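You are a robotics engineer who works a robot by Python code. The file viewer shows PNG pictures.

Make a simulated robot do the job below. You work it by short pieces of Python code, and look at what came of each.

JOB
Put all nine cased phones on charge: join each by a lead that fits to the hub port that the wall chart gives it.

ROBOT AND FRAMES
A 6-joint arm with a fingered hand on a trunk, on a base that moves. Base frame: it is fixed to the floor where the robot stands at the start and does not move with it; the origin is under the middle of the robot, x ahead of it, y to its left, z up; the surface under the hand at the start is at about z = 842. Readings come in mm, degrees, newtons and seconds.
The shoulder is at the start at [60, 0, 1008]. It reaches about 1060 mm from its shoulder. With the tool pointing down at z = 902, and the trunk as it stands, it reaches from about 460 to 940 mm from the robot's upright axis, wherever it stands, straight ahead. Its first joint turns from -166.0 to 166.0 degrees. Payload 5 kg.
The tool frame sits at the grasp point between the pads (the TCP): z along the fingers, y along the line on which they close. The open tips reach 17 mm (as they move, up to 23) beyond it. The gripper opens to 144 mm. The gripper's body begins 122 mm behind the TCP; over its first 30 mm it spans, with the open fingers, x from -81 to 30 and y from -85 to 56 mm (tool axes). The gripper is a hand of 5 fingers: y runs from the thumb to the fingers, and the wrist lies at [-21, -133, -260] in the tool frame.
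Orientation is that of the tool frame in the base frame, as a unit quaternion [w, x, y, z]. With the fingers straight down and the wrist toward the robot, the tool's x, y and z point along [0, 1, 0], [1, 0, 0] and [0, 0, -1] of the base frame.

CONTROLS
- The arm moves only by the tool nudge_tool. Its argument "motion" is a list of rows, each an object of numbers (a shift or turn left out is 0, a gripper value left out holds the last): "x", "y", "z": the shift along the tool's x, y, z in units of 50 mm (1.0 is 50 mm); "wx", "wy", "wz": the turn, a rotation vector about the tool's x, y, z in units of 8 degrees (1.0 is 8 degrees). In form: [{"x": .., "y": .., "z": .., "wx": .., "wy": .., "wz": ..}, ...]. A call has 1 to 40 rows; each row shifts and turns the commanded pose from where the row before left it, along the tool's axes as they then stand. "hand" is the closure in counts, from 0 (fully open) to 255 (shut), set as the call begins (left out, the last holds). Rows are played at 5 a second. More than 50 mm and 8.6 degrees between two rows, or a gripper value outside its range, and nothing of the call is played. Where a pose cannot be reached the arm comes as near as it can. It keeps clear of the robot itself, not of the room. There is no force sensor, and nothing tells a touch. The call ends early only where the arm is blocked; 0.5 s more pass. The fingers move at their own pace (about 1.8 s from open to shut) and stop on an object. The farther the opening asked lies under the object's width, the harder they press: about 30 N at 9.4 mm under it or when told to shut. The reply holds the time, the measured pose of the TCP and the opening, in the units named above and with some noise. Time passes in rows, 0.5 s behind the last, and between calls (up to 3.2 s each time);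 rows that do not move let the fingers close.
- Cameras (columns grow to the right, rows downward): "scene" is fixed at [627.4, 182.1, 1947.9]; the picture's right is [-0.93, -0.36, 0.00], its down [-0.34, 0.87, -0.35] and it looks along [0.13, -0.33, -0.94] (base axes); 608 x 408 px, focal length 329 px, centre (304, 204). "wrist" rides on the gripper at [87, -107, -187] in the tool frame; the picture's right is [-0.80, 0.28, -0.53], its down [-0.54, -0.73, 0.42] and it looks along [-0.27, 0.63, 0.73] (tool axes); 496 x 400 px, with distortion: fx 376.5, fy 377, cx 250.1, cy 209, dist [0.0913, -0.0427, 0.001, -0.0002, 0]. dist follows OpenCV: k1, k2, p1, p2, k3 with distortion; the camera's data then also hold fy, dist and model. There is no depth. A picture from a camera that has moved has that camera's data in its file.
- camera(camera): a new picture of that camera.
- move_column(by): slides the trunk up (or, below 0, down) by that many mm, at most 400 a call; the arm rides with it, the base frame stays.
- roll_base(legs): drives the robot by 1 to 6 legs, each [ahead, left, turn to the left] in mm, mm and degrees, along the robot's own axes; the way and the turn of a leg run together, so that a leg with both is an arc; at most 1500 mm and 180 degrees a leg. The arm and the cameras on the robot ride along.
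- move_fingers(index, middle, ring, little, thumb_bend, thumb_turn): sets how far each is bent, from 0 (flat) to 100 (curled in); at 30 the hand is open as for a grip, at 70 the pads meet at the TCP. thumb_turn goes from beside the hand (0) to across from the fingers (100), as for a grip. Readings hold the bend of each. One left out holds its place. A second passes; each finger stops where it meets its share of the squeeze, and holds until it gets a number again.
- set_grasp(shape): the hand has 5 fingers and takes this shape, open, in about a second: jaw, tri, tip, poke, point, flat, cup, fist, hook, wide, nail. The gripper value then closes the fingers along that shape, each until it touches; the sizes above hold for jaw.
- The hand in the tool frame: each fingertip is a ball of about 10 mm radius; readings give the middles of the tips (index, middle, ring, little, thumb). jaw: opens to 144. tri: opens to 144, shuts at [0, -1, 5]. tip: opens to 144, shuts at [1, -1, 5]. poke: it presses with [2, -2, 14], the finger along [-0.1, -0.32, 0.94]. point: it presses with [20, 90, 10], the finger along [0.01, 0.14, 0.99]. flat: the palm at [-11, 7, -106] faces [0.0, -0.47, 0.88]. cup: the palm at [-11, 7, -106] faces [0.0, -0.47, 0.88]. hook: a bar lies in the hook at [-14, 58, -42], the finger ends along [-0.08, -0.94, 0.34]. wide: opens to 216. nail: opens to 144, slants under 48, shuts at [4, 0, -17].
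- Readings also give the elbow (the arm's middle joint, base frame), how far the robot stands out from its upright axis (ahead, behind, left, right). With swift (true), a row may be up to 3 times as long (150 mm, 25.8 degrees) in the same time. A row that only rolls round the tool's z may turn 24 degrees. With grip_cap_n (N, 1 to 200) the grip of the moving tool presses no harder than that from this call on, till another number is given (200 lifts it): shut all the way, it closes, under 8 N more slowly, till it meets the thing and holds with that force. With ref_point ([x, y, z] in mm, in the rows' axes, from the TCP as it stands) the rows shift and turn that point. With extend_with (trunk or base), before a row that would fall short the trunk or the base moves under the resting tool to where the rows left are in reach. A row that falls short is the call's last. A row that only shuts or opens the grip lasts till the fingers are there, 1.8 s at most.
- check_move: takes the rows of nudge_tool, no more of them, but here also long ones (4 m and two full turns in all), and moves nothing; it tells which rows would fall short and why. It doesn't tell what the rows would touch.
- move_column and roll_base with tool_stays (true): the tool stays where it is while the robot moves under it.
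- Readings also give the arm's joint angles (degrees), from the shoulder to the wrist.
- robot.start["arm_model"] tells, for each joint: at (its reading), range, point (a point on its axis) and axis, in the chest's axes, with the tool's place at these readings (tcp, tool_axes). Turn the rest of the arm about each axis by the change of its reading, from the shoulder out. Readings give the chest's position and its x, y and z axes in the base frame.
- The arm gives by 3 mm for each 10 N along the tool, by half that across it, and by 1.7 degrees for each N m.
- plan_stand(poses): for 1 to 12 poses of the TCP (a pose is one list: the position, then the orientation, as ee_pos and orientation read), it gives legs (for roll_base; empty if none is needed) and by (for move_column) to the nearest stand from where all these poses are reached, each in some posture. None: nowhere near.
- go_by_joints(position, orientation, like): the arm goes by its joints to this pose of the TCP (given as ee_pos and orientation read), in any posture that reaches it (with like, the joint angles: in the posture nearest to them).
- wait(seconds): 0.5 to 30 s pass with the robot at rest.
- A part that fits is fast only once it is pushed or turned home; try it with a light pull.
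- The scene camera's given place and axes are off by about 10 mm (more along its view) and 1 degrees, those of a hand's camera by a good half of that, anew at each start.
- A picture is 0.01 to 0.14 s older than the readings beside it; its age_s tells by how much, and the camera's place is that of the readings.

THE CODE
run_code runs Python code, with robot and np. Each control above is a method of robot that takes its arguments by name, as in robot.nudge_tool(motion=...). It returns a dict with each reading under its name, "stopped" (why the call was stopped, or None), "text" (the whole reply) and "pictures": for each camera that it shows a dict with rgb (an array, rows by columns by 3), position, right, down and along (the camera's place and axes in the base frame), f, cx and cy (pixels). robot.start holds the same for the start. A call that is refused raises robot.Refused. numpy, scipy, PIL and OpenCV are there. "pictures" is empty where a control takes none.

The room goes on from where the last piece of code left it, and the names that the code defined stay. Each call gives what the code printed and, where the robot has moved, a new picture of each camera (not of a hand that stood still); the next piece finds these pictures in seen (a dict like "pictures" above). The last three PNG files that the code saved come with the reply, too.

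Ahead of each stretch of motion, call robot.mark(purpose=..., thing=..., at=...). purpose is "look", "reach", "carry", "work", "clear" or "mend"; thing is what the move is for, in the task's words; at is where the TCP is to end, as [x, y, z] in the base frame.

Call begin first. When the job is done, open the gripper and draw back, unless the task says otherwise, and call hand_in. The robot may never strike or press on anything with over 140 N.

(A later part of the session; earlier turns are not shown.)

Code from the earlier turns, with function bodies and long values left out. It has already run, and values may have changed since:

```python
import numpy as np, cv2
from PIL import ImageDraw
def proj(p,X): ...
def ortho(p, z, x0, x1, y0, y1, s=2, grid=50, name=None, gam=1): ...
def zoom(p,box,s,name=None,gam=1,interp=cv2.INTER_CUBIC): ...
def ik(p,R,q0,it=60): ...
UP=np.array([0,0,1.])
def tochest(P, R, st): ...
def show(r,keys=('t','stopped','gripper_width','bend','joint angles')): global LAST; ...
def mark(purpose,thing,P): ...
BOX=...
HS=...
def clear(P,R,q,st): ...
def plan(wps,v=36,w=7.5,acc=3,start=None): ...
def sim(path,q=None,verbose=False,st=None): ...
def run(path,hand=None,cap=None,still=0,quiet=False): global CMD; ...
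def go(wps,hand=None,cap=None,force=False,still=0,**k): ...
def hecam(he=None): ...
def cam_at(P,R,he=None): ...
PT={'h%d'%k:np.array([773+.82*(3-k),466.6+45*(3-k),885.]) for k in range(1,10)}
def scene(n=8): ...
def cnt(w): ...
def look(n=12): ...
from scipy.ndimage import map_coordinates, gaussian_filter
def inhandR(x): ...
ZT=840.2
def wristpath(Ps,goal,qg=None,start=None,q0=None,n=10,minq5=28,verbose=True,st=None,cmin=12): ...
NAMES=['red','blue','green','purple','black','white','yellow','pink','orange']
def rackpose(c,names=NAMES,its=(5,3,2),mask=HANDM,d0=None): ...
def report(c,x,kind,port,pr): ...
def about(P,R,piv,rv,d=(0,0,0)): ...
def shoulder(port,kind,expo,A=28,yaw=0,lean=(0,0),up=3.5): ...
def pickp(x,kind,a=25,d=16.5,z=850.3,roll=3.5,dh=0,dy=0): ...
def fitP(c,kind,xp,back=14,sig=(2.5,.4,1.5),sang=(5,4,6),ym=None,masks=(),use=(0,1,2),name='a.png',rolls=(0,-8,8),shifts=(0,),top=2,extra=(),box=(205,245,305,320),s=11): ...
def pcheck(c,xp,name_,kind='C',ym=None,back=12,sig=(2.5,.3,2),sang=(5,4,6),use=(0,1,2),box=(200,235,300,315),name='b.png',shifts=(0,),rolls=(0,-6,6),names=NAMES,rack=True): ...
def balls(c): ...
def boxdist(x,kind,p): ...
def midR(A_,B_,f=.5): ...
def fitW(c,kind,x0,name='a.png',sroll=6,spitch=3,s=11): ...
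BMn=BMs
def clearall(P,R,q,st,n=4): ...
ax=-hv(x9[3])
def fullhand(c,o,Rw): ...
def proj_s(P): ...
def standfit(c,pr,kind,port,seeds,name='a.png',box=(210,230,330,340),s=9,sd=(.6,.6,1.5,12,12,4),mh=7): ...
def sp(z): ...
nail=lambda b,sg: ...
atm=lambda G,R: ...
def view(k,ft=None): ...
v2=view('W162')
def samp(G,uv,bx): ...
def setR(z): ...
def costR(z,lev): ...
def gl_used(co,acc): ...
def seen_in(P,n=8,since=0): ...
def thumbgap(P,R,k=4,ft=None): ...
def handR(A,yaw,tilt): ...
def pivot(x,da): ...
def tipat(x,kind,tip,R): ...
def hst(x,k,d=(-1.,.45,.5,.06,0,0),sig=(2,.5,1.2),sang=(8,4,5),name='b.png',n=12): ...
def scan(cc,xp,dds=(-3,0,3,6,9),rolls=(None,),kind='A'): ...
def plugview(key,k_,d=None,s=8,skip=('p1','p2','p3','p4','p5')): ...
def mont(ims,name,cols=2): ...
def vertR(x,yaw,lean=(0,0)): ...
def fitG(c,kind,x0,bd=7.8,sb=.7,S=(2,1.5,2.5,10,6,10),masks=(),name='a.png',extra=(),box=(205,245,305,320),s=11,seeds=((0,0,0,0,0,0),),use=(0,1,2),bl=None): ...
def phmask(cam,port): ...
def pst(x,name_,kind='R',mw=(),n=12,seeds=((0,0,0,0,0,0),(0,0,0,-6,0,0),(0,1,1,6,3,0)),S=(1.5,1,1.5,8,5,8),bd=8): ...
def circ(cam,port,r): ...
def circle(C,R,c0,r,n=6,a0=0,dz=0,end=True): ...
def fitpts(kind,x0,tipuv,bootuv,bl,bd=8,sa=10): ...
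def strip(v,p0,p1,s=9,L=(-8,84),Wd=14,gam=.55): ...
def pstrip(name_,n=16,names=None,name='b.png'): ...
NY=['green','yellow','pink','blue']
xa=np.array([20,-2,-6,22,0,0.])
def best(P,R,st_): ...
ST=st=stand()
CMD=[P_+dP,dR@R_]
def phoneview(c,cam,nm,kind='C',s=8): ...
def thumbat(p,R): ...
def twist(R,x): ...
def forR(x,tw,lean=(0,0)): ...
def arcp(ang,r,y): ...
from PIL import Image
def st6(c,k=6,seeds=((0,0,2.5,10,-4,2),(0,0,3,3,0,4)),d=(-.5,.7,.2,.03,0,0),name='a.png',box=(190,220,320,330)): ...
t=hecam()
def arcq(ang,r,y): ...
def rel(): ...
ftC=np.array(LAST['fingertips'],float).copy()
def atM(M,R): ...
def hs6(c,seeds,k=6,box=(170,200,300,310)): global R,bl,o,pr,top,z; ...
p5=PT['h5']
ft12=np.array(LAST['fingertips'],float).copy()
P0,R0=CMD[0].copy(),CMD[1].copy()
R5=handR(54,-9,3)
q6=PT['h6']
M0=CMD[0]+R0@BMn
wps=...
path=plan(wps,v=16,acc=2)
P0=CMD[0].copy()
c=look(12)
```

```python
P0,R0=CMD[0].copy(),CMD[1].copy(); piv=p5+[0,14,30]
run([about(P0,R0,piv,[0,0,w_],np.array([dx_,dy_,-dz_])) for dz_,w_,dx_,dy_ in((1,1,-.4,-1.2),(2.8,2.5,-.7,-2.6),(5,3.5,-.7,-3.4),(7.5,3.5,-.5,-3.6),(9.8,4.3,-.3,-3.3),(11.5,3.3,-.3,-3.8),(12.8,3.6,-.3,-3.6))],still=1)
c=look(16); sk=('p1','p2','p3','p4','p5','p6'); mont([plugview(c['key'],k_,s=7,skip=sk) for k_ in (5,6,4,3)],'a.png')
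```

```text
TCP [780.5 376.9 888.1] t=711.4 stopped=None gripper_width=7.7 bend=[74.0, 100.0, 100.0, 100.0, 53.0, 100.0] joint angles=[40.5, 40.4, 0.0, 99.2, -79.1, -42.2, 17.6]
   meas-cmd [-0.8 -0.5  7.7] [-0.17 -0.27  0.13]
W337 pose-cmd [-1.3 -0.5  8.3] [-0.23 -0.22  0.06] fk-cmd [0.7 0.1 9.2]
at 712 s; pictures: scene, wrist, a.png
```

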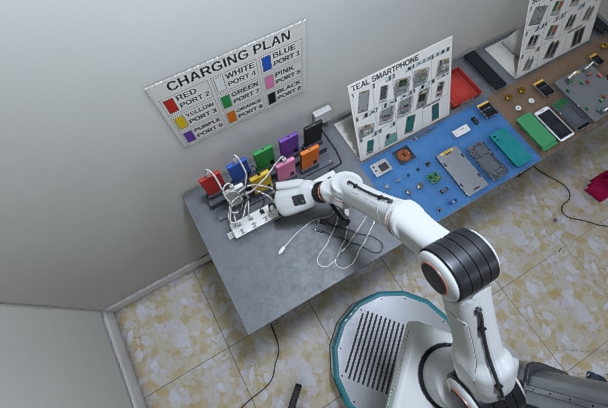

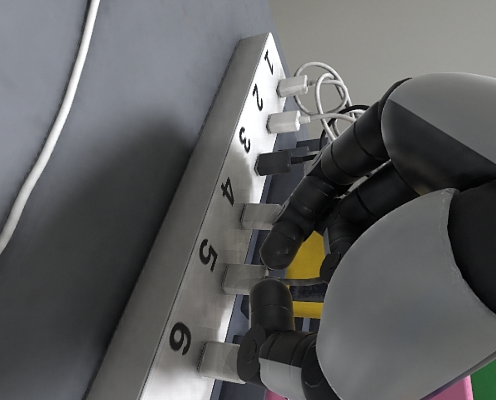

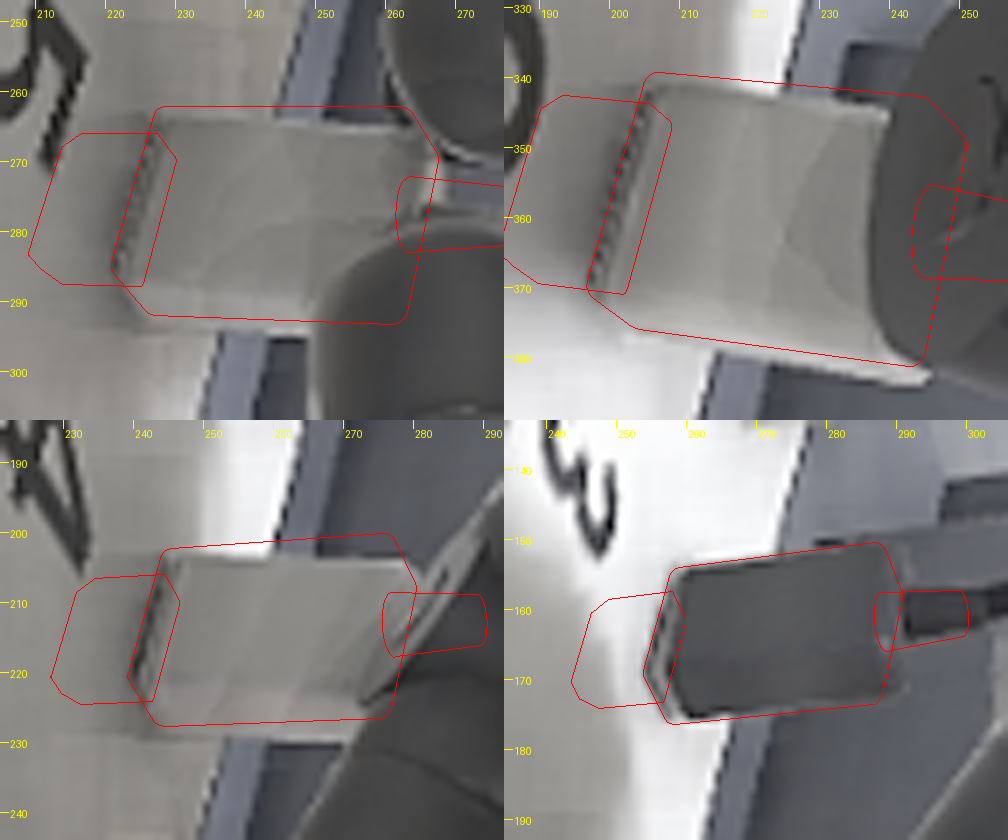

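```python
print(BOX); print(HS); print(NY, NAMES)
s=scene(16)
```

```text
{'table': ((449, -2000, 700), (1000, 697, 842)), 'hub': ((736, 165, 800), (792, 587, 872)), 'front': ((834, 195, 800), (856, 560, 998)), 'back': ((896, 145, 800), (916, 612, 1032)), 'wall': ((995, -2000, 0), (1200, 2000, 2500)), 'board': ((778, -450, 800), (1000, 52, 930)), 'board2': ((812, -450, 800), (1000, 52, 1020)), 'board3': ((845, -450, 800), (1000, 52, 1135))}
{'palm': ((-24, -10, -125), 58), 'palm2': ((-21, -65, -185), 50), 'wrist': ((-21, -133, -260), 48), 'cam': ((92, -114, -185), 23), 'curl': ((-58, 15, -68), 14), 'knuckle': ((5, 55, -45), 14), 'thumb': ((0, -55, -90), 24), 'curl2': ((-38, 38, -53), 14)}
['green', 'yellow', 'pink', 'blue'] ['red', 'blue', 'green', 'purple', 'black', 'white', 'yellow', 'pink', 'orange']
at 712 s; pictures: none, as the robot has not moved
```

```python
ortho(s,844,440,800,60,700,s=1.7,name='a.png',gam=.8)
print(seen_in([590,520,844],since=317))
```

```text
[]
at 712 s; pictures: a.png
```

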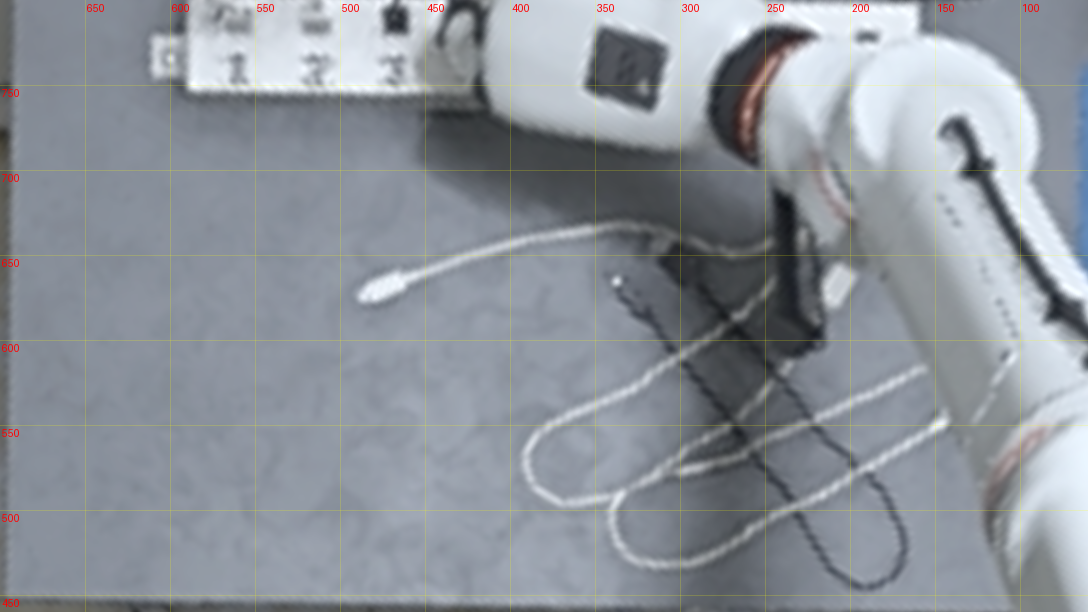

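```python
P0,R0=CMD[0].copy(),CMD[1].copy()
xC=np.array([625.5,485,108,0,0.]); Pg,Rg=pickp(xC,'C',a=24,d=16,z=850,roll=6); Ph=Pg+UP*26
Pu=P0+[0,0,8.5]; s1=(Pu+[-9,0,4],R0); s2=(Pu+[-30,2,14],R0)
W=wristpath([s2[0]+[-45,25,10],Ph+[20,-15,25]],(Ph,Rg),start=s2); path=plan([s1,s2]+W,start=(Pu,R0)); ok,q=sim(path); assert ok
mark('work','hub plug of the lead for the pink phone',Pu); run([(P0+UP*4,R0),(Pu,R0)],cap=8)
mark('clear','hub plug of the lead for the pink phone',s2[0]); run([tuple(CMD)],hand=cnt(13))
mark('reach','phone plug of the lead for the orange phone',Ph); run(path[:4]); run(path[4:],hand=cnt(21))
c=look(12); x,(o,R)=fitW(c,'C',xC)
```

```text
wristpath turn 83 (direct 83) clear 50 (0, 0) [[-12, 58, 7], [-25, 69, 13], [-37, 83, 15], [-51, 97, 13], [-65, 109, 9]]
  sim: rows 15 err 0.0 jump 5 margin 28 q5 36..43 clear 40 ('curl2', 'table') q [ 34.  34.   0. 119. -55. -36.  75.]
TCP [780.2 377.5 890.6] t=712.4 stopped=None gripper_width=7.7 bend=[74.0, 100.0, 100.0, 100.0, 53.0, 100.0] joint angles=[40.4, 40.1, 0.0, 99.3, -79.9, -42.0, 18.4]
   meas-cmd [-1.   0.1  1.7] [-0.45  0.03 -0.03]
TCP [780.6 376.1 888.7] t=713.5 stopped=None gripper_width=13.9 bend=[73.0, 94.0, 96.0, 96.0, 51.0, 100.0] joint angles=[40.5, 40.2, 0.0, 99.3, -79.8, -42.1, 18.3]
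   meas-cmd [-0.7 -1.3 -0.2] [-0.27  0.2   0.03]
TCP [727.8 389.7 910.3] t=714.8 stopped=None gripper_width=13.0 bend=[73.0, 93.0, 95.0, 96.0, 52.0, 100.0] joint angles=[39.8, 32.2, 0.0, 109.4, -74.0, -41.1, 26.4]
   meas-cmd [-1.5  0.4 -1.4] [-0.06  0.22 -0.13]
TCP [630.7 472.1 858.2] t=717.4 stopped=None gripper_width=20.1 bend=[72.0, 93.0, 95.0, 96.0, 49.0, 100.0] joint angles=[33.9, 33.4, 0.0, 119.6, -56.0, -36.1, 75.5]
   meas-cmd [-0.6 -1.7 -1. ] [-0.09  0.3   0.08]
W338 pose-cmd [-0.7 -1.3 -0.7] [-0.05  0.31  0.04] fk-cmd [ 0.7 -2.   0.5]
   bench fit 33.5 [626.8 484.7 109.7   3.7   1.1]
at 717 s; pictures: scene, wrist, a.png
```

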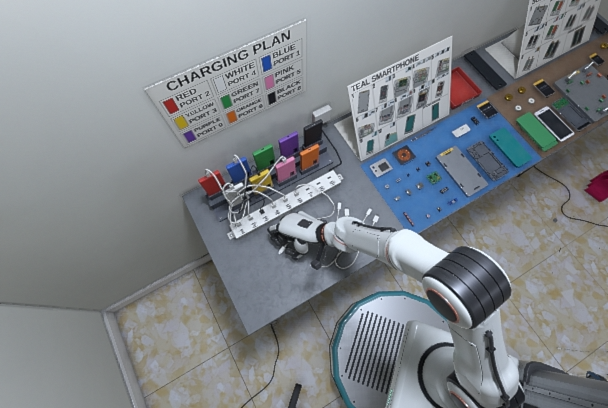

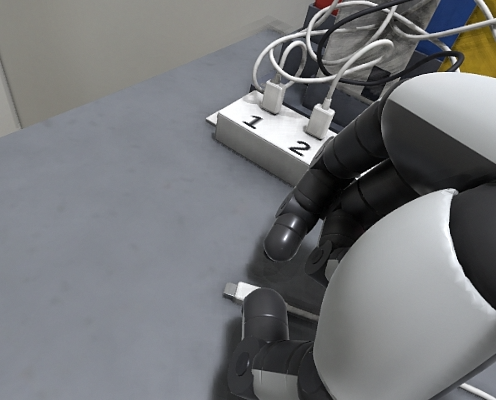

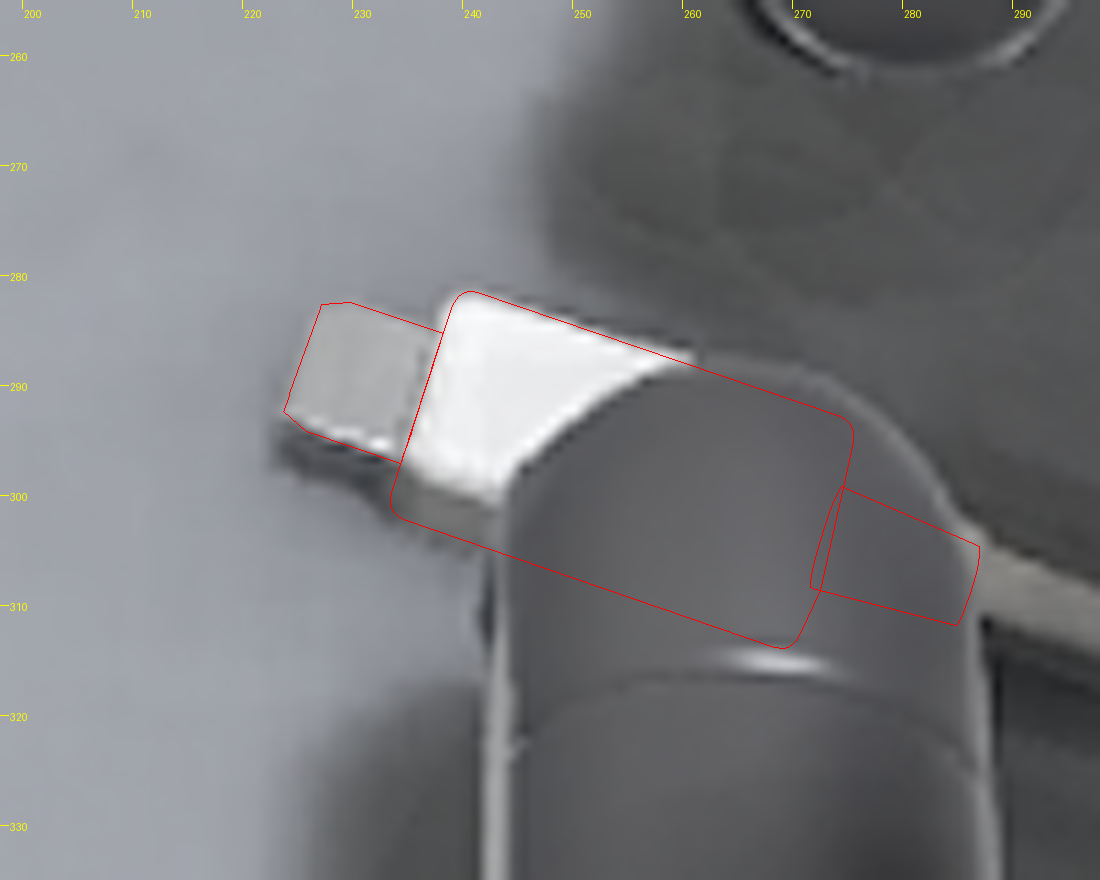

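```python
Pg,Rg=pickp(x,'C',a=24,d=16.5,z=849.8,roll=6); Pg=Pg+[.6,1.0,0]
mark('reach','phone plug of the lead for the orange phone',Pg)
go([(Pg+UP*8,Rg),(Pg,Rg)],v=9,acc=2)
c=look(8); x2,(o,R)=fitW(c,'C',x,name='b.png'); bl=balls(c)@c['pr'][1].T+c['pr'][0]; print([(R.T@(b-o)).round(1) for b in bl],bl[:,2]-ZT)
```

```text
sim: rows 4 err 0.0 jump 2 margin 28 q5 37..38 clear 14 ('curl2', 'table') q [ 34.  38.   0. 117. -54. -38.  73.]
TCP [633.2 473.5 836. ] t=718.5 stopped=None gripper_width=21.2 bend=[72.0, 93.0, 95.0, 96.0, 49.0, 100.0] joint angles=[34.1, 37.4, 0.0, 117.2, -55.9, -37.3, 74.1]
   meas-cmd [-0.5 -0.6  3. ] [-0.45  0.44 -0.1 ]
W339 pose-cmd [-0.5 -1.2  2.7] [-0.41  0.47 -0.15] fk-cmd [ 1.3 -1.3  2.7]
   bench fit 68.3 [626.1 484.6 110.9   4.2   0.5]
[array([-16.5,  19.7, -11.7]), array([-15.8, -20.6,  -8. ])] [13.84 13.14]
at 719 s; pictures: scene, wrist, b.png
```

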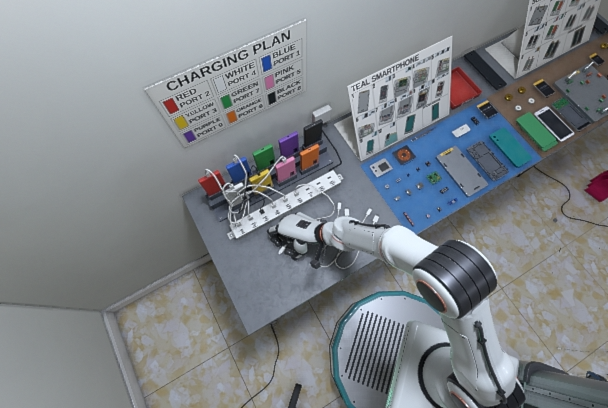

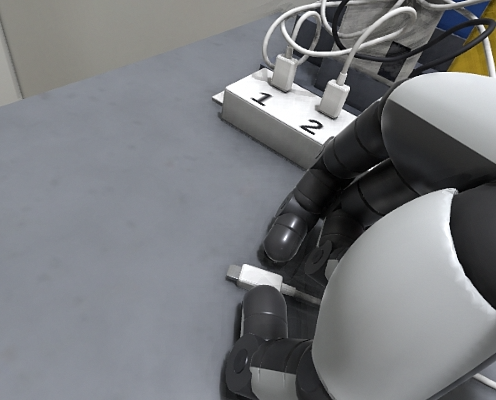

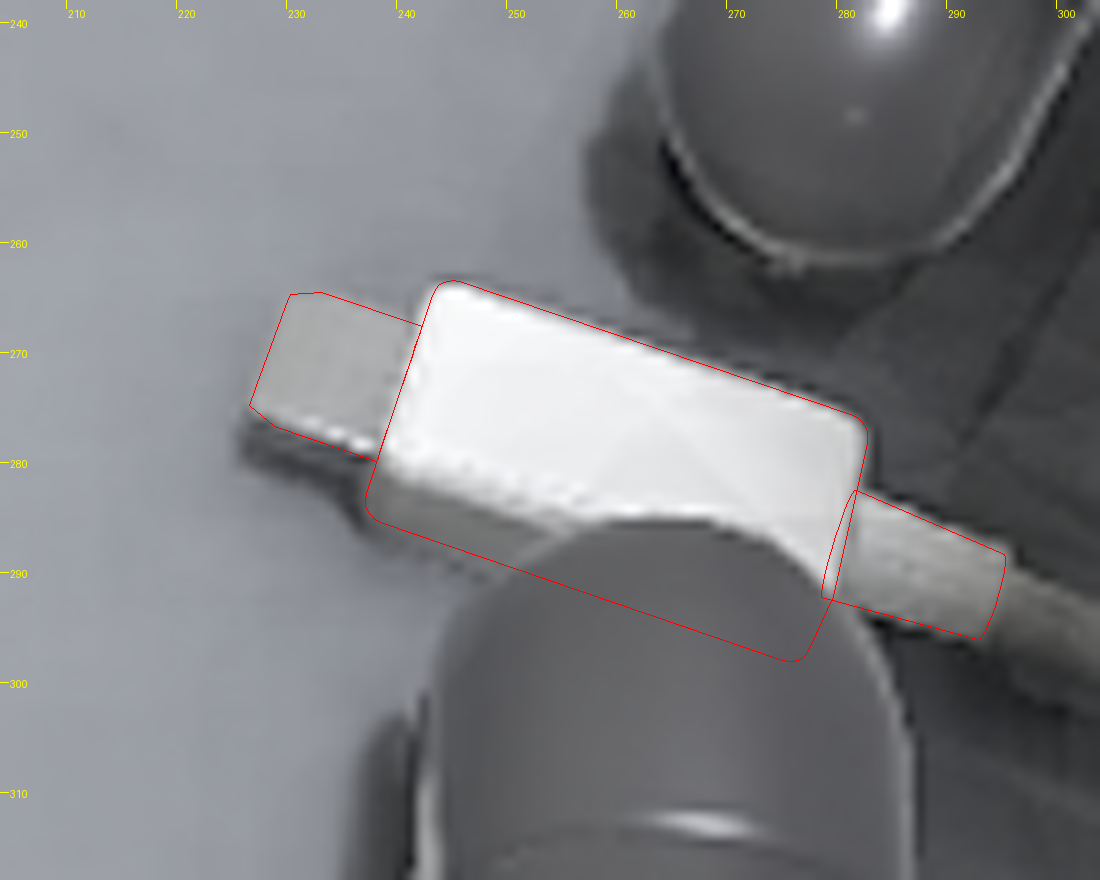

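```python
P0,R0=CMD[0].copy(),CMD[1].copy()
run([(P0,R0)],hand=255,cap=12,still=3)
mark('carry','phone plug of the lead for the orange phone',P0+UP*25)
go([(P0+UP*25,R0)],v=8,acc=2)
c=look(12); xp=fullhand(c,o+UP*22,R); print(xp.round(1))
x=fitP(c,'C',xp,back=14,sig=(2.5,1,2.5),sang=(6,5,15),rolls=(0,-20,-37,20,37),top=4)
print([round(float(boxdist(x,'C',b)),1) for b in balls(c)],np.array(LAST['fingertips'])[[0,4]])
```

```text
TCP [633.3 473.5 835.7] t=720.4 stopped=None gripper_width=6.8 bend=[74.0, 99.0, 100.0, 100.0, 52.0, 100.0] joint angles=[34.1, 37.4, 0.0, 117.3, -55.5, -37.4, 73.8]
   meas-cmd [-0.3 -0.6  2.7] [-0.32  0.4  -0.04]
  sim: rows 5 err 0.0 jump 1 margin 29 q5 37..38 clear 17 ('curl2', 'table') q [ 34.  34.   0. 118. -59. -37.  77.]
TCP [632.1 474.4 857.2] t=721.7 stopped=None gripper_width=5.1 bend=[74.0, 100.0, 100.0, 100.0, 53.0, 100.0] joint angles=[34.0, 34.1, 0.0, 118.3, -58.9, -36.3, 77.3]
   meas-cmd [-1.5  0.2 -0.8] [-0.33  0.43 -0.2 ]
W340 pose-cmd [-1.4 -0.8 -0.7] [-0.31  0.43 -0.22] fk-cmd [ 0.5 -0.7  0.3]
[15.1 -1.3 -3.  23.2 -1.4  9.7]
   fit 49.2 [14.7 -2.3 -1.1 24.6 -3.5  5. ] tip [21.  -2.7  1.8]
   fit 49.2 [14.7 -2.3 -1.  24.8 -3.4  6.3] tip [21.  -2.7  1.9]
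   fit 48.8 [14.7 -2.2 -0.9 24.8 -3.4  5.4] tip [20.9 -2.6  2. ]
   fit 48.7 [14.6 -2.1 -0.7 24.7 -3.5  5.3] tip [20.9 -2.5  2.1]
[9.3, 9.9] [[  5.4  11.4 -14.6]
 [  3.4 -14.4 -17.2]]
at 722 s; pictures: scene, wrist, a.png
```

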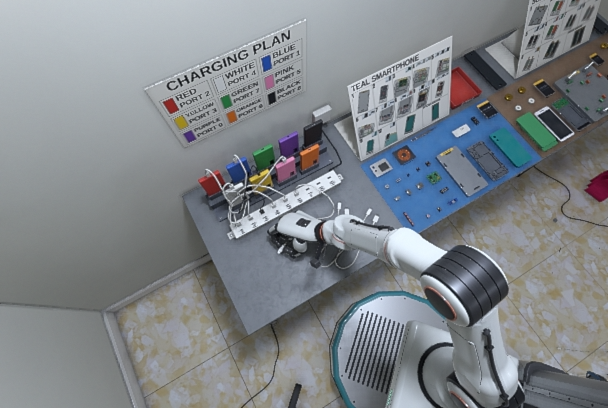

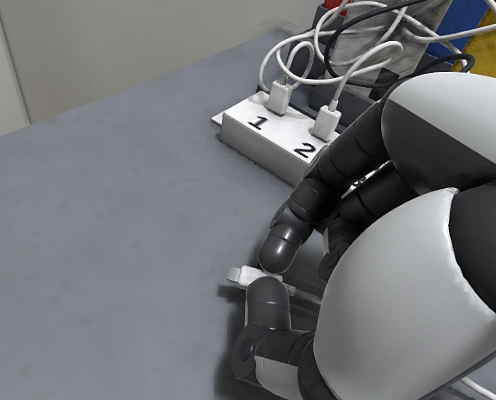

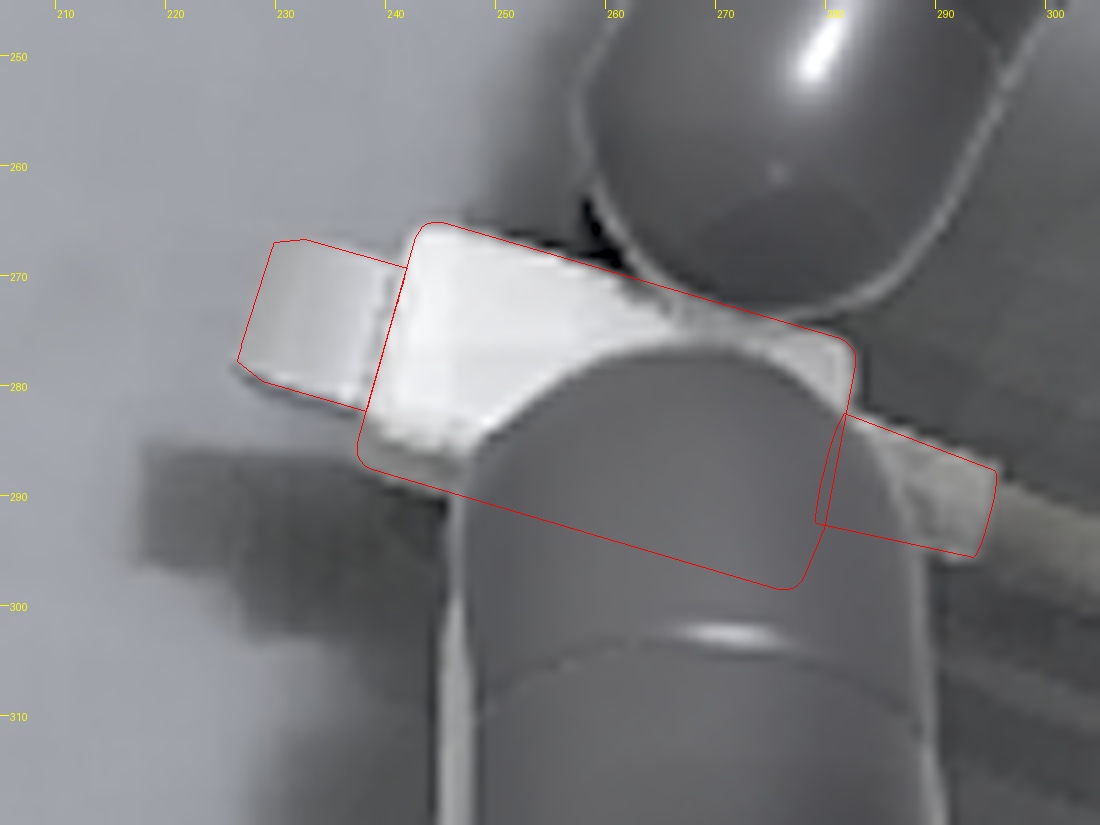

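```python
xh=x.copy(); port=PT['orange']
Rt=forR(xh,1.0); Pt=tipat(xh,'C',port+UP*11+[-2,0,0],Rt); print(Pt.round(1))
W=wristpath([np.array([655,440,935.]),np.array([730,335,1015.]),Pt+[-30,12,16]],(Pt,Rt)); path=plan(W,v=40); ok,q=sim(path); assert ok
print(clearall(Pt-UP*18,Rt,q,st))
mark('carry','phone plug of the lead for the orange phone',Pt); run(path)
c=look(12); x,pr,e=pcheck(c,xh,'orange',sig=(2.5,.8,2),sang=(6,5,10),rolls=(0,-15,15))
print([round(float(boxdist(x,'C',b)),1) for b in balls(c)],np.array(LAST['fingertips'])[[0,4]])
```

```text
hand A 24.6 yaw 6.0 tilt 3.5
[ 850.6  237.9 1023.6]
  wristpath turn 108 (direct 107) clear 56 (15, 0) [[-64, 107, 10], [-52, 90, 17], [-41, 68, 21], [-24, 48, 18], [-4, 32, 9]]
  sim: rows 18 err 0.0 jump 6 margin 25 q5 35..70 clear 39 ('knuckle', 'front') q [ 57.  41.   0.  91. -67. -70.  -2.]
[(26, ('knuckle', 'front'), [803.0, 288.0, 1023.0]), (52, ('thumb', 'front'), [774.0, 174.0, 1040.0]), (55, ('curl2', 'front'), [815.0, 269.0, 1064.0]), (59, ('palm', 'front'), [749.0, 214.0, 1079.0])]
TCP [ 851.6  238.1 1023.9] t=726.0 stopped=None gripper_width=3.0 bend=[74.0, 100.0, 100.0, 100.0, 53.0, 100.0] joint angles=[57.2, 40.7, 0.0, 91.3, -66.9, -69.7, -1.4]
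   meas-cmd [1.  0.1 0.3] [ 0.08  0.43 -0.17]
W341 pose-cmd [ 0.2 -0.3 -0.1] [ 0.09  0.42 -0.18] fk-cmd [-0.1  1.6  1.6]
  rack pose [-0.02  0.12 -0.01  0.07  0.03  0.  ] +- [0.23 0.15 0.09] [('red', 21, 0.18), ('blue', 27, 0.12), ('green', 40, 0.09), ('purple', 24, 0.06), ('black', 18, 0.25), ('white', 33, 0.34), ('yellow', 37, 0.11), ('pink', 79, 0.13), ('orange', 90, 0.35)]
   fit 38.5 [15.4 -1.2 -0.7 20.7 -1.2  7.2] tip [21.8 -1.4  1.7]
tip-port [-2.47  1.3  10.26] lean [-4.5  2.1] twist -1.3 pose-cmd [ 0.2 -0.1 -0.2]
[8.9, 11.1] [[  5.4  11.4 -14.6]
 [  3.4 -14.4 -17.2]]
at 726 s; pictures: scene, wrist, b.png, a.png
```

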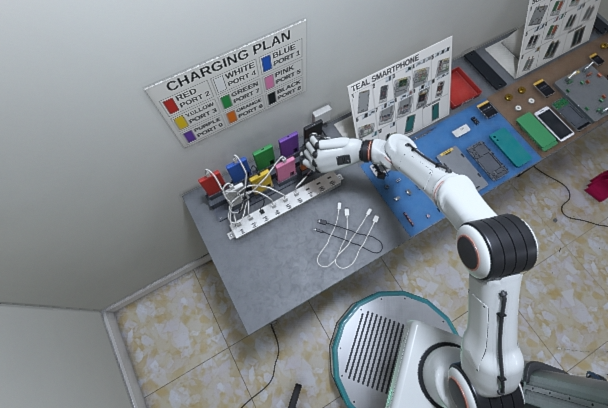

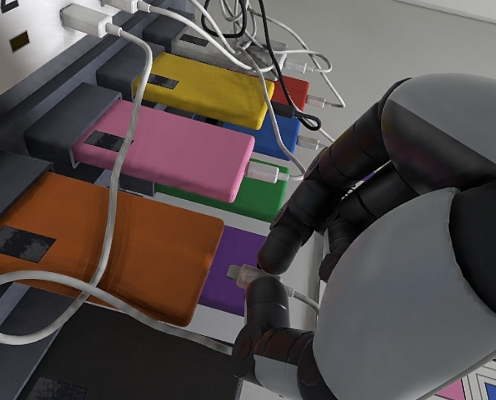

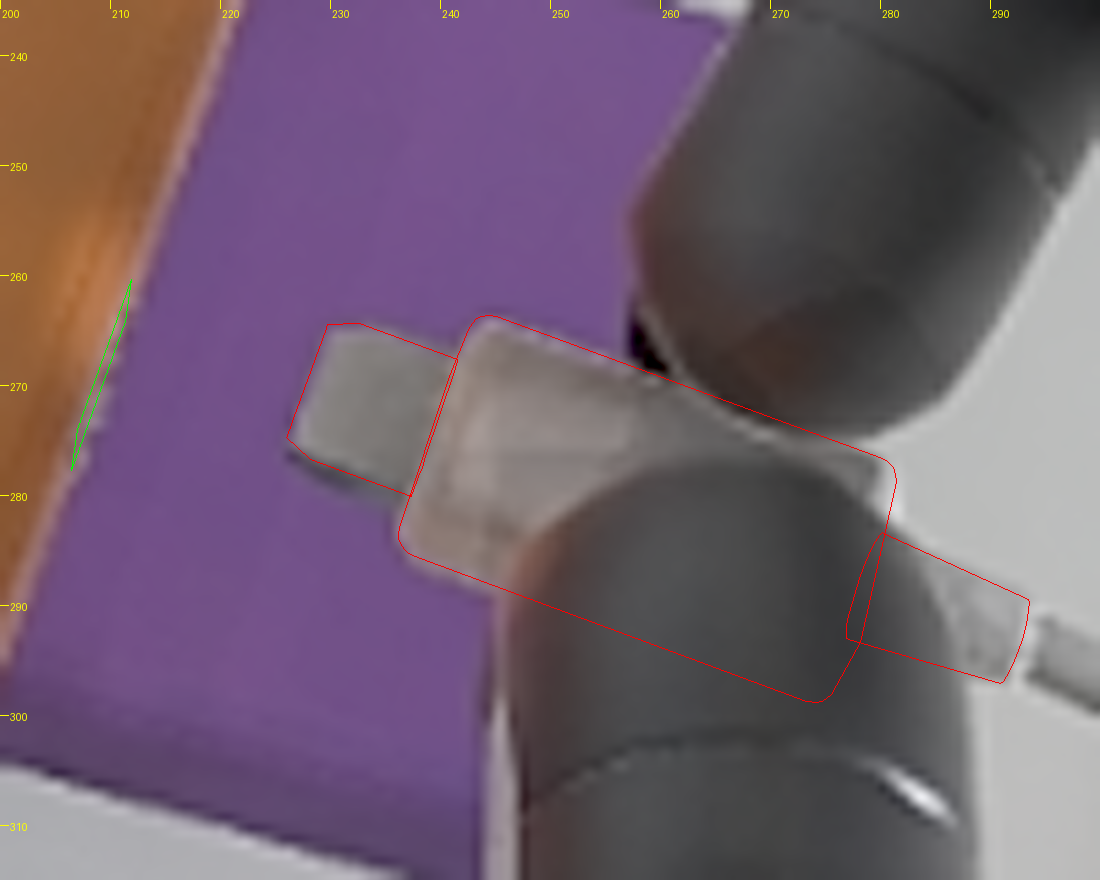

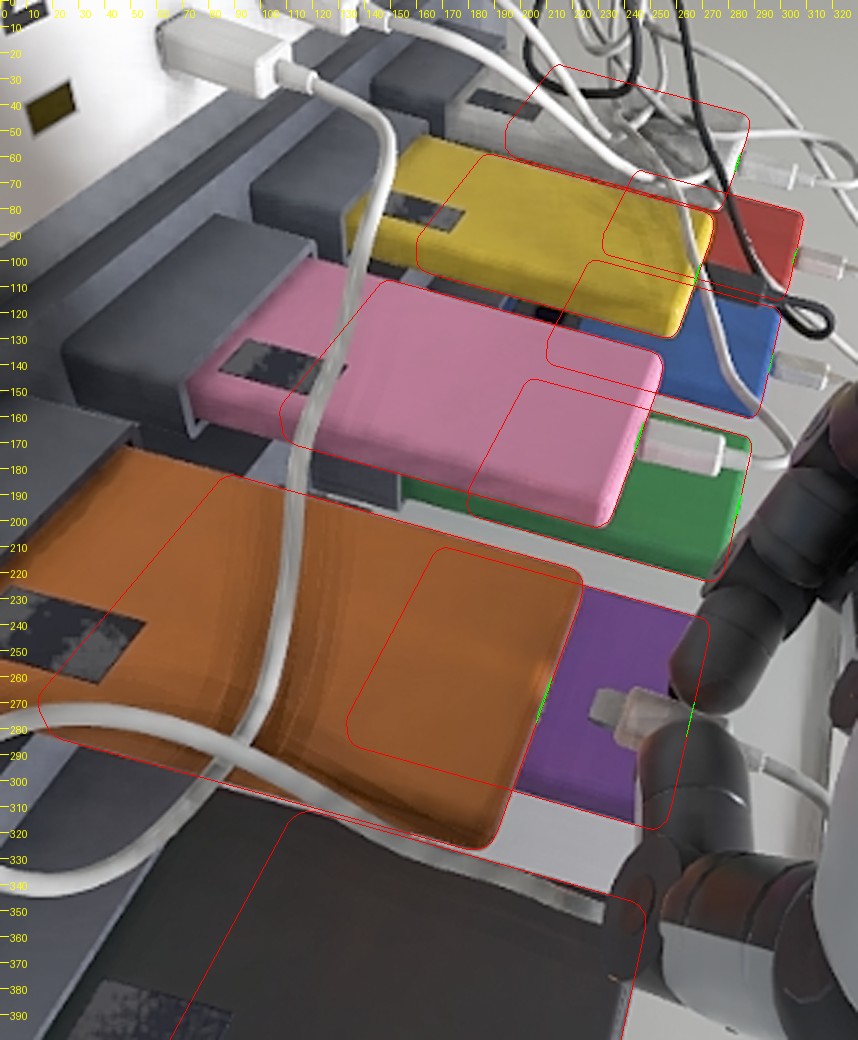

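```python
c=look(24); pr=rackpose(c); cam=cam_at(*pr)
bl=(balls(c)+np.array(LAST['fingertips'])[[0,4]])/2; print(balls(c))
x=fitG(c,'C',[14.7,-1.6,0,21,-2,-10],bd=10,sb=.8,bl=balls(c),S=(2,1.5,2.5,8,5,20),seeds=((0,0,0,0,0,0),(0,0,0,0,0,-15),(0,0,0,0,0,15),(0,0,0,0,0,-28)),box=(215,250,305,310),s=12)
report(c,x,'C',port,pr); zoom(c,(215,250,305,310),12,'b.png',gam=.8);
```

```text
W342 pose-cmd [ 0.2 -0.3 -0.1] [ 0.09  0.42 -0.18] fk-cmd [-0.1  1.6  1.6]
  rack pose [-0.02  0.12 -0.01  0.07  0.03  0.  ] +- [0.23 0.15 0.09] [('red', 21, 0.12), ('blue', 27, 0.13), ('green', 40, 0.09), ('purple', 24, 0.06), ('black', 18, 0.25), ('white', 33, 0.34), ('yellow', 37, 0.1), ('pink', 79, 0.13), ('orange', 90, 0.36)]
[[  4.35  10.83 -14.6 ]
 [  3.99 -14.11 -17.2 ]]
   gfit 36.6 [ 15.6  -2.4  -1.8  26.3   0.5 -25.7] tip [21.8 -2.4  1.3] [8.9, 9.7]
   gfit 35.9 [ 14.7  -1.    0.7  32.6   3.9 -23.5] tip [20.5 -0.6  4.4] [8.8, 10.2]
   gfit 33.0 [15.7 -2.  -1.8 16.3 -0.3 10.2] tip [22.3 -2.   0.1] [9.8, 10.4]
   gfit 32.7 [15.7 -2.  -1.7 16.4 -0.1 10.2] tip [22.3 -2.   0.2] [9.8, 10.4]
tip-port [-2.73  0.26 10.43] lean [1.  4.3] twist 31.5 pose-cmd [ 0.2 -0.1 -0.2]
at 726 s; pictures: a.png, b.png
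```

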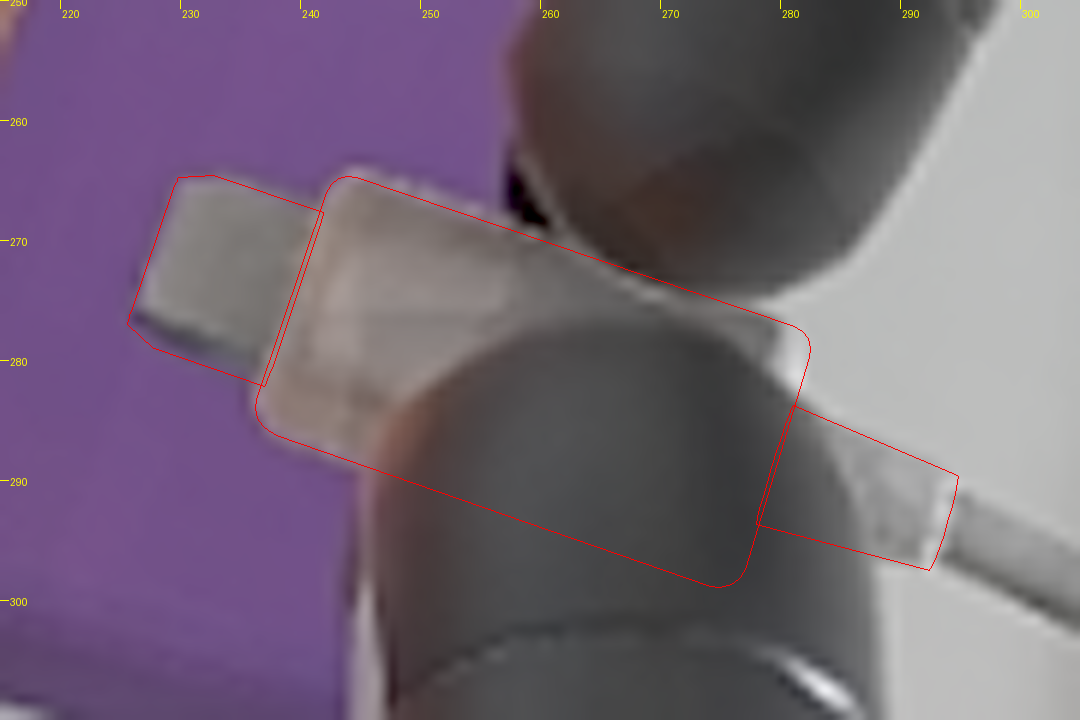

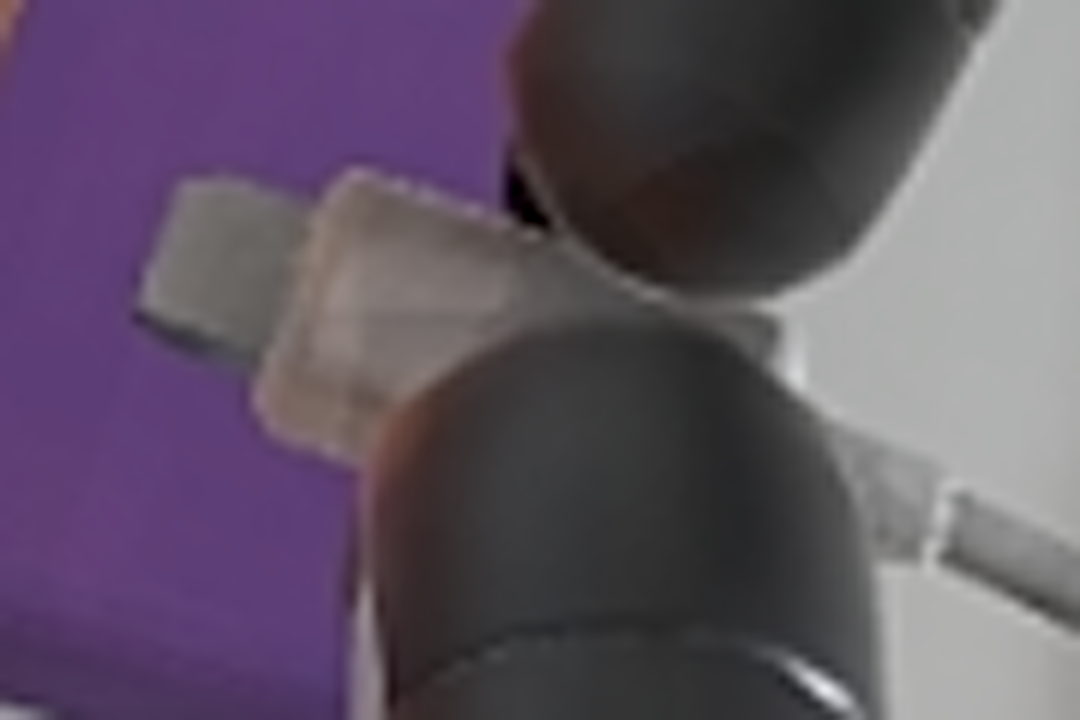

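```python
import matplotlib; matplotlib.use('Agg'); import matplotlib.pyplot as plt
def xprof(v,xx,s0,s1,kind='C'):
    t=hecam(); u=inhandR(xx)[:,0]; a=proj(t,xx[:3]+u*s0); b=proj(t,xx[:3]+u*s1); d=(b-a)/np.linalg.norm(b-a); n=np.array([-d[1],d[0]])*-1
    sc=376.7/((xx[:3]+u*(s0+s1)/2-t['position'])@t['along']); w=np.arange(-10,10,.1); 
    uv=a+np.linspace(0,1,9)[:,None,None]*(b-a)+w[None,:,None]*sc*n-.5
    return w,np.stack([map_coordinates(v['f32'][...,k],[uv[...,1],uv[...,0]],order=3) for k in range(3)],-1).mean(0)
v0,v1,v2=view('W339'),view('W340'),view('W342')
xa=fullhand(v0,o,R); print(xa.round(1))
fig,ax=plt.subplots(3,2,figsize=(13,11))
for i,(v,xx) in enumerate(((v0,xa),(v1,xh),(v2,x))):
    for j,(s0,s1) in enumerate(((1.5,4.5),(-1.5,-4.2))):
        w,p=xprof(v,xx,*((s0,s1) if j==0 else (s1,s0)))
        for k,col in enumerate('rgb'): ax[i,j].plot(w,p[:,k],col)
        ax[i,j].set_xticks(np.arange(-10,11,1)); ax[i,j].grid()
plt.tight_layout(); plt.savefig('a.png',dpi=85); plt.close()
t=hecam()
for xx in (xa,xh,x):
    l=inhandR(xx).T@(t['position']-xx[:3]); print(np.degrees(np.arctan2(-l[1],-l[2])).round(1))
print(balls(v1))
```

```text
Traceback (most recent call last):
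  File "code545", line 1, in <module>
    import matplotlib; matplotlib.use('Agg'); import matplotlib.pyplot as plt
    ^^^^^^^^^^^^^^^^^
ModuleNotFoundError: No module named 'matplotlib'
at 726 s; pictures: none, as the robot has not moved
```

```python
def xprof(v,xx,s0,s1):
    t=hecam(); u=inhandR(xx)[:,0]; a=proj(t,xx[:3]+u*s0); b=proj(t,xx[:3]+u*s1); d=(b-a)/np.linalg.norm(b-a); n=np.array([d[1],-d[0]])
    sc=376.7/((xx[:3]+u*(s0+s1)/2-t['position'])@t['along']); w=np.arange(-10,10,.1)
    uv=a+np.linspace(0,1,9)[:,None,None]*(b-a)+w[None,:,None]*sc*n-.5
    return w,np.stack([map_coordinates(v['f32'][...,k],[uv[...,1],uv[...,0]],order=3) for k in range(3)],-1).mean(0)
def plotp(w,p,W=520,H=280):
    im=Image.new('RGB',(W,H),'white'); d=ImageDraw.Draw(im); f=lambda a,b:((a+10)/20*W,H-10-b/255*(H-20))
    for k in range(-10,11): d.line([f(k,0),f(k,255)],fill=(200,200,200)); d.text(f(k,10),str(k),fill='black')
    for k,col in enumerate(('red','green','blue')): d.line([f(a,b) for a,b in zip(w,p[:,k])],fill=col)
    return im
v0,v1,v2=view('W339'),view('W340'),view('W342')
xa=fullhand(v0,o,R); print(xa.round(1))
mont([plotp(*xprof(v,xx,*s_)) for v,xx in ((v0,xa),(v1,xh),(v2,x)) for s_ in ((1.5,4.5),(-4,-1.5))],'a.png')
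t=hecam()
for xx in (xa,xh,x):
    l=inhandR(xx).T@(t['position']-xx[:3]); print(np.degrees(np.arctan2(-l[1],-l[2])).round(1))
print(balls(v1))
```

```text
[15.6 -1.9 -2.4 23.2 -1.3  9.6]
38.7
33.9
3.2
[[  4.15  15.49 -15.5 ]
 [  3.15 -17.   -17.8 ]]
at 726 s; pictures: a.png
```

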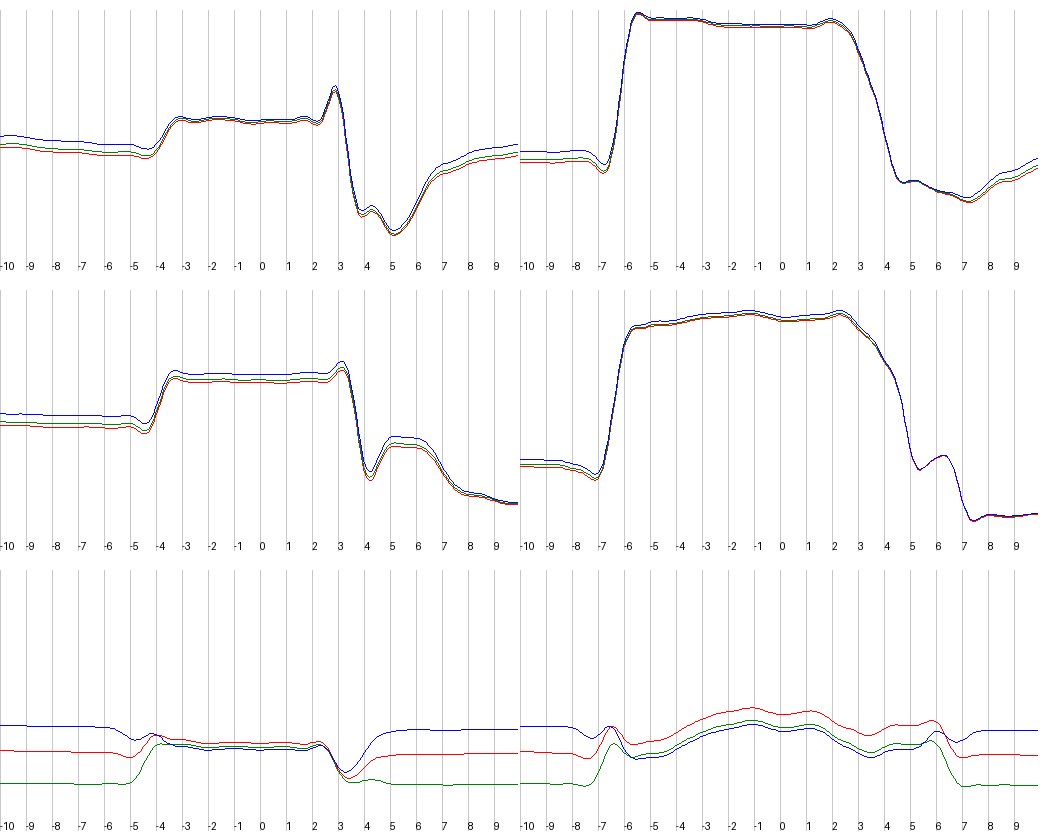

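```python
x=fitP(c,'C',[15.4,-1.7,-1.2,21,-2.3,7],back=11,sig=(1.5,.3,1.5),sang=(3,1.2,1.5),ym=-1.5,rolls=(0,),top=1,name=None)
e=report(c,x,'C',port,pr); xh=x.copy()
Rt=forR(xh,0.5); Pt=tipat(xh,'C',port+UP*2.5,Rt)-(pr[0]-CMD[0]); print((Pt-CMD[0]).round(1))
mark('carry','phone plug of the lead for the orange phone',Pt-UP*5)
go([(Pt,Rt)],v=4,w=2,acc=2)
c=look(16); x,pr,e=pcheck(c,xh,'orange',ym=-1.5,back=11,sig=(1.5,.3,1.5),sang=(3,1.2,1.5),rolls=(0,),rack=False)
```

```text
fit 37.5 [15.7 -1.7 -1.5 19.2 -2.2  7.1] tip [22.2 -2.   0.8]
tip-port [-3.44  0.58 10.29] lean [-5.9  1. ] twist -1.0 pose-cmd [ 0.2 -0.1 -0.2]
  hand A 19.2 yaw 7.6 tilt 2.2
[ 1.2 -0.  -7. ]
  sim: rows 4 err 0.0 jump 3 margin 55 q5 71..74 clear 31 ('knuckle', 'front') q [ 58.  43.   0.  92. -61. -74. -10.]
TCP [ 851.5  237.3 1015.2] t=727.3 stopped=None gripper_width=3.0 bend=[74.0, 100.0, 100.0, 100.0, 53.0, 100.0] joint angles=[57.7, 42.8, 0.0, 92.2, -61.6, -73.0, -9.7]
   meas-cmd [-0.4 -0.6 -1.4] [-0.04  0.39 -0.32]
W343 pose-cmd [-0.5 -1.1 -1.1] [-0.04  0.36 -0.33] fk-cmd [0.1 0.8 0.3]
  rack pose [ 0.85  0.66  0.36  0.05 -0.03  0.01] +- [0.19 0.11 0.09] [('red', 19, 0.26), ('blue', 24, 0.19), ('green', 33, 0.08), ('purple', 14, 0.02), ('black', 34, 0.16), ('white', 32, 1.69), ('yellow', 38, 0.13), ('pink', 81, 0.18), ('orange', 109, 0.19)]
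   fit 34.9 [15.9 -1.9 -1.7 18.5 -2.6  7.2] tip [22.4 -2.2  0.5]
tip-port [-0.32 -0.49  1.85] lean [-1.  -0.4] twist 0.1 pose-cmd [ 0.3 -0.5 -0.8]
at 727 s; pictures: scene, wrist, b.png
```

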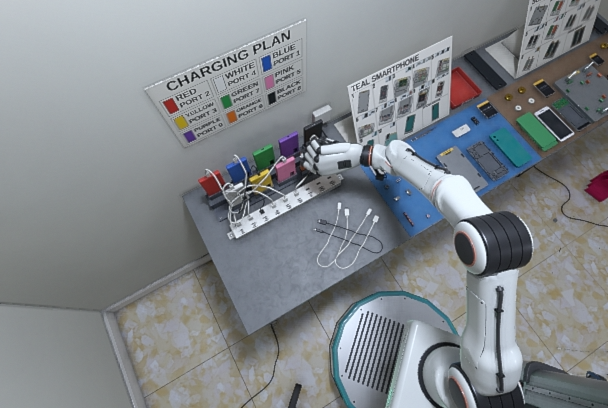

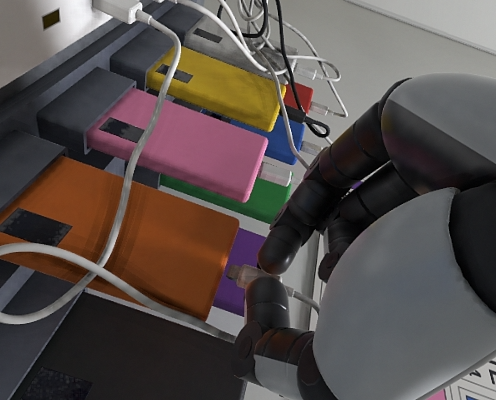

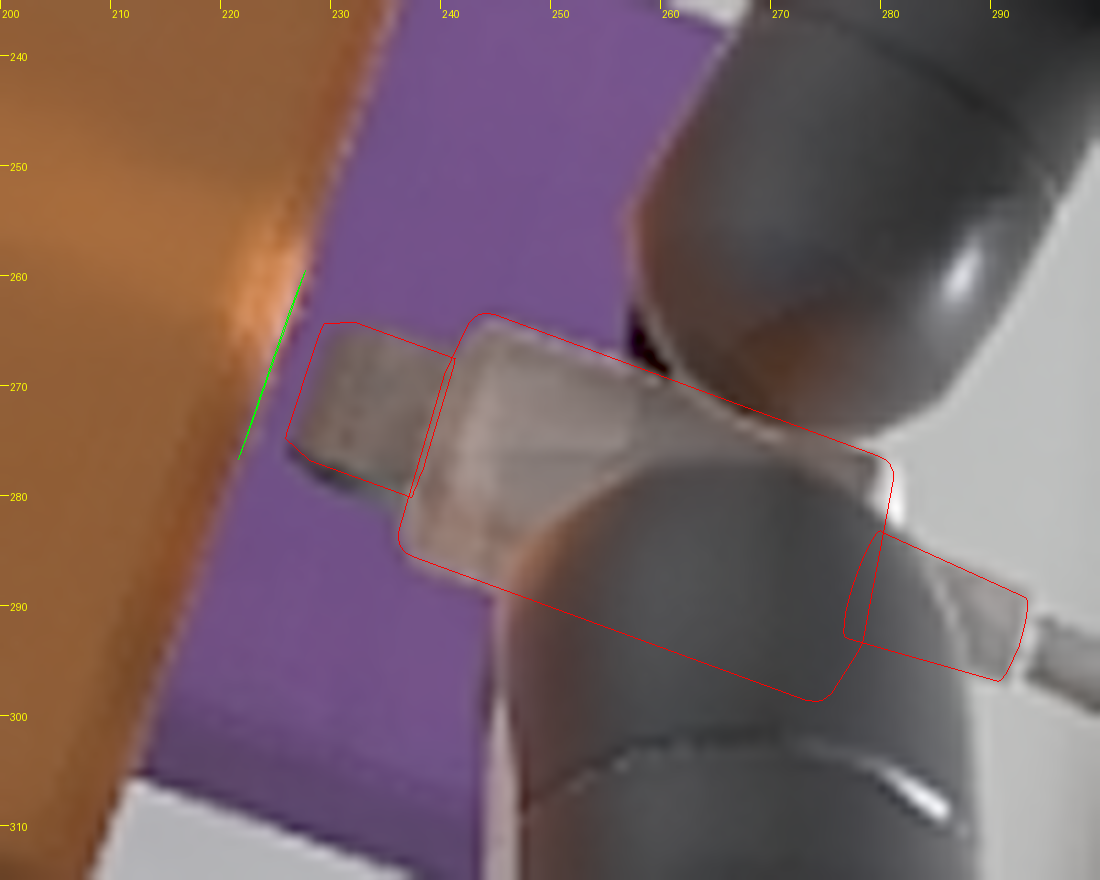

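```python
P0,R0=CMD[0].copy(),CMD[1].copy(); xh=x.copy()
mark('work','phone plug of the lead for the orange phone',P0-UP*6)
run([(P0+[.1,.7,-.8],R0),(P0+[.1,1.0,-2.2],R0),(P0+[.1,.9,-3.6],R0),(P0+[.1,.9,-4.8],R0)])
c=look(16); x,pr,e=pcheck(c,xh,'orange',ym=-1.5,back=11,sig=(2,.4,1.5),sang=(5,3,2),rolls=(0,),rack=False)
```

```text
TCP [ 852.4  237.3 1011.3] t=728.6 stopped=None gripper_width=3.3 bend=[74.0, 100.0, 100.0, 100.0, 53.0, 100.0] joint angles=[57.8, 43.2, 0.0, 92.1, -61.4, -73.1, -10.0]
   meas-cmd [ 0.4 -1.5 -0.5] [-0.04  0.39 -0.32]
W344 pose-cmd [-0.1 -2.5 -0.3] [-0.01  0.36 -0.27] fk-cmd [ 0.1 -1.4  1.7]
  rack pose [ 0.28  0.81  0.69  0.03 -0.03 -0.03] +- [0.19 0.11 0.09] [('red', 18, 0.42), ('blue', 24, 0.16), ('green', 30, 0.08), ('purple', 10, 0.04), ('black', 32, 0.15), ('white', 31, 1.78), ('yellow', 38, 0.12), ('pink', 81, 0.15), ('orange', 109, 0.15)]
   fit 37.3 [14.5 -2.  -2.  18.6 -2.9  6.7] tip [21.  -2.4  0.2]
tip-port [-0.14 -1.05 -0.47] lean [-0.9 -0.8] twist 0.6 pose-cmd [ 0.2 -1.7  0.3]
at 729 s; pictures: scene, wrist, b.png
```

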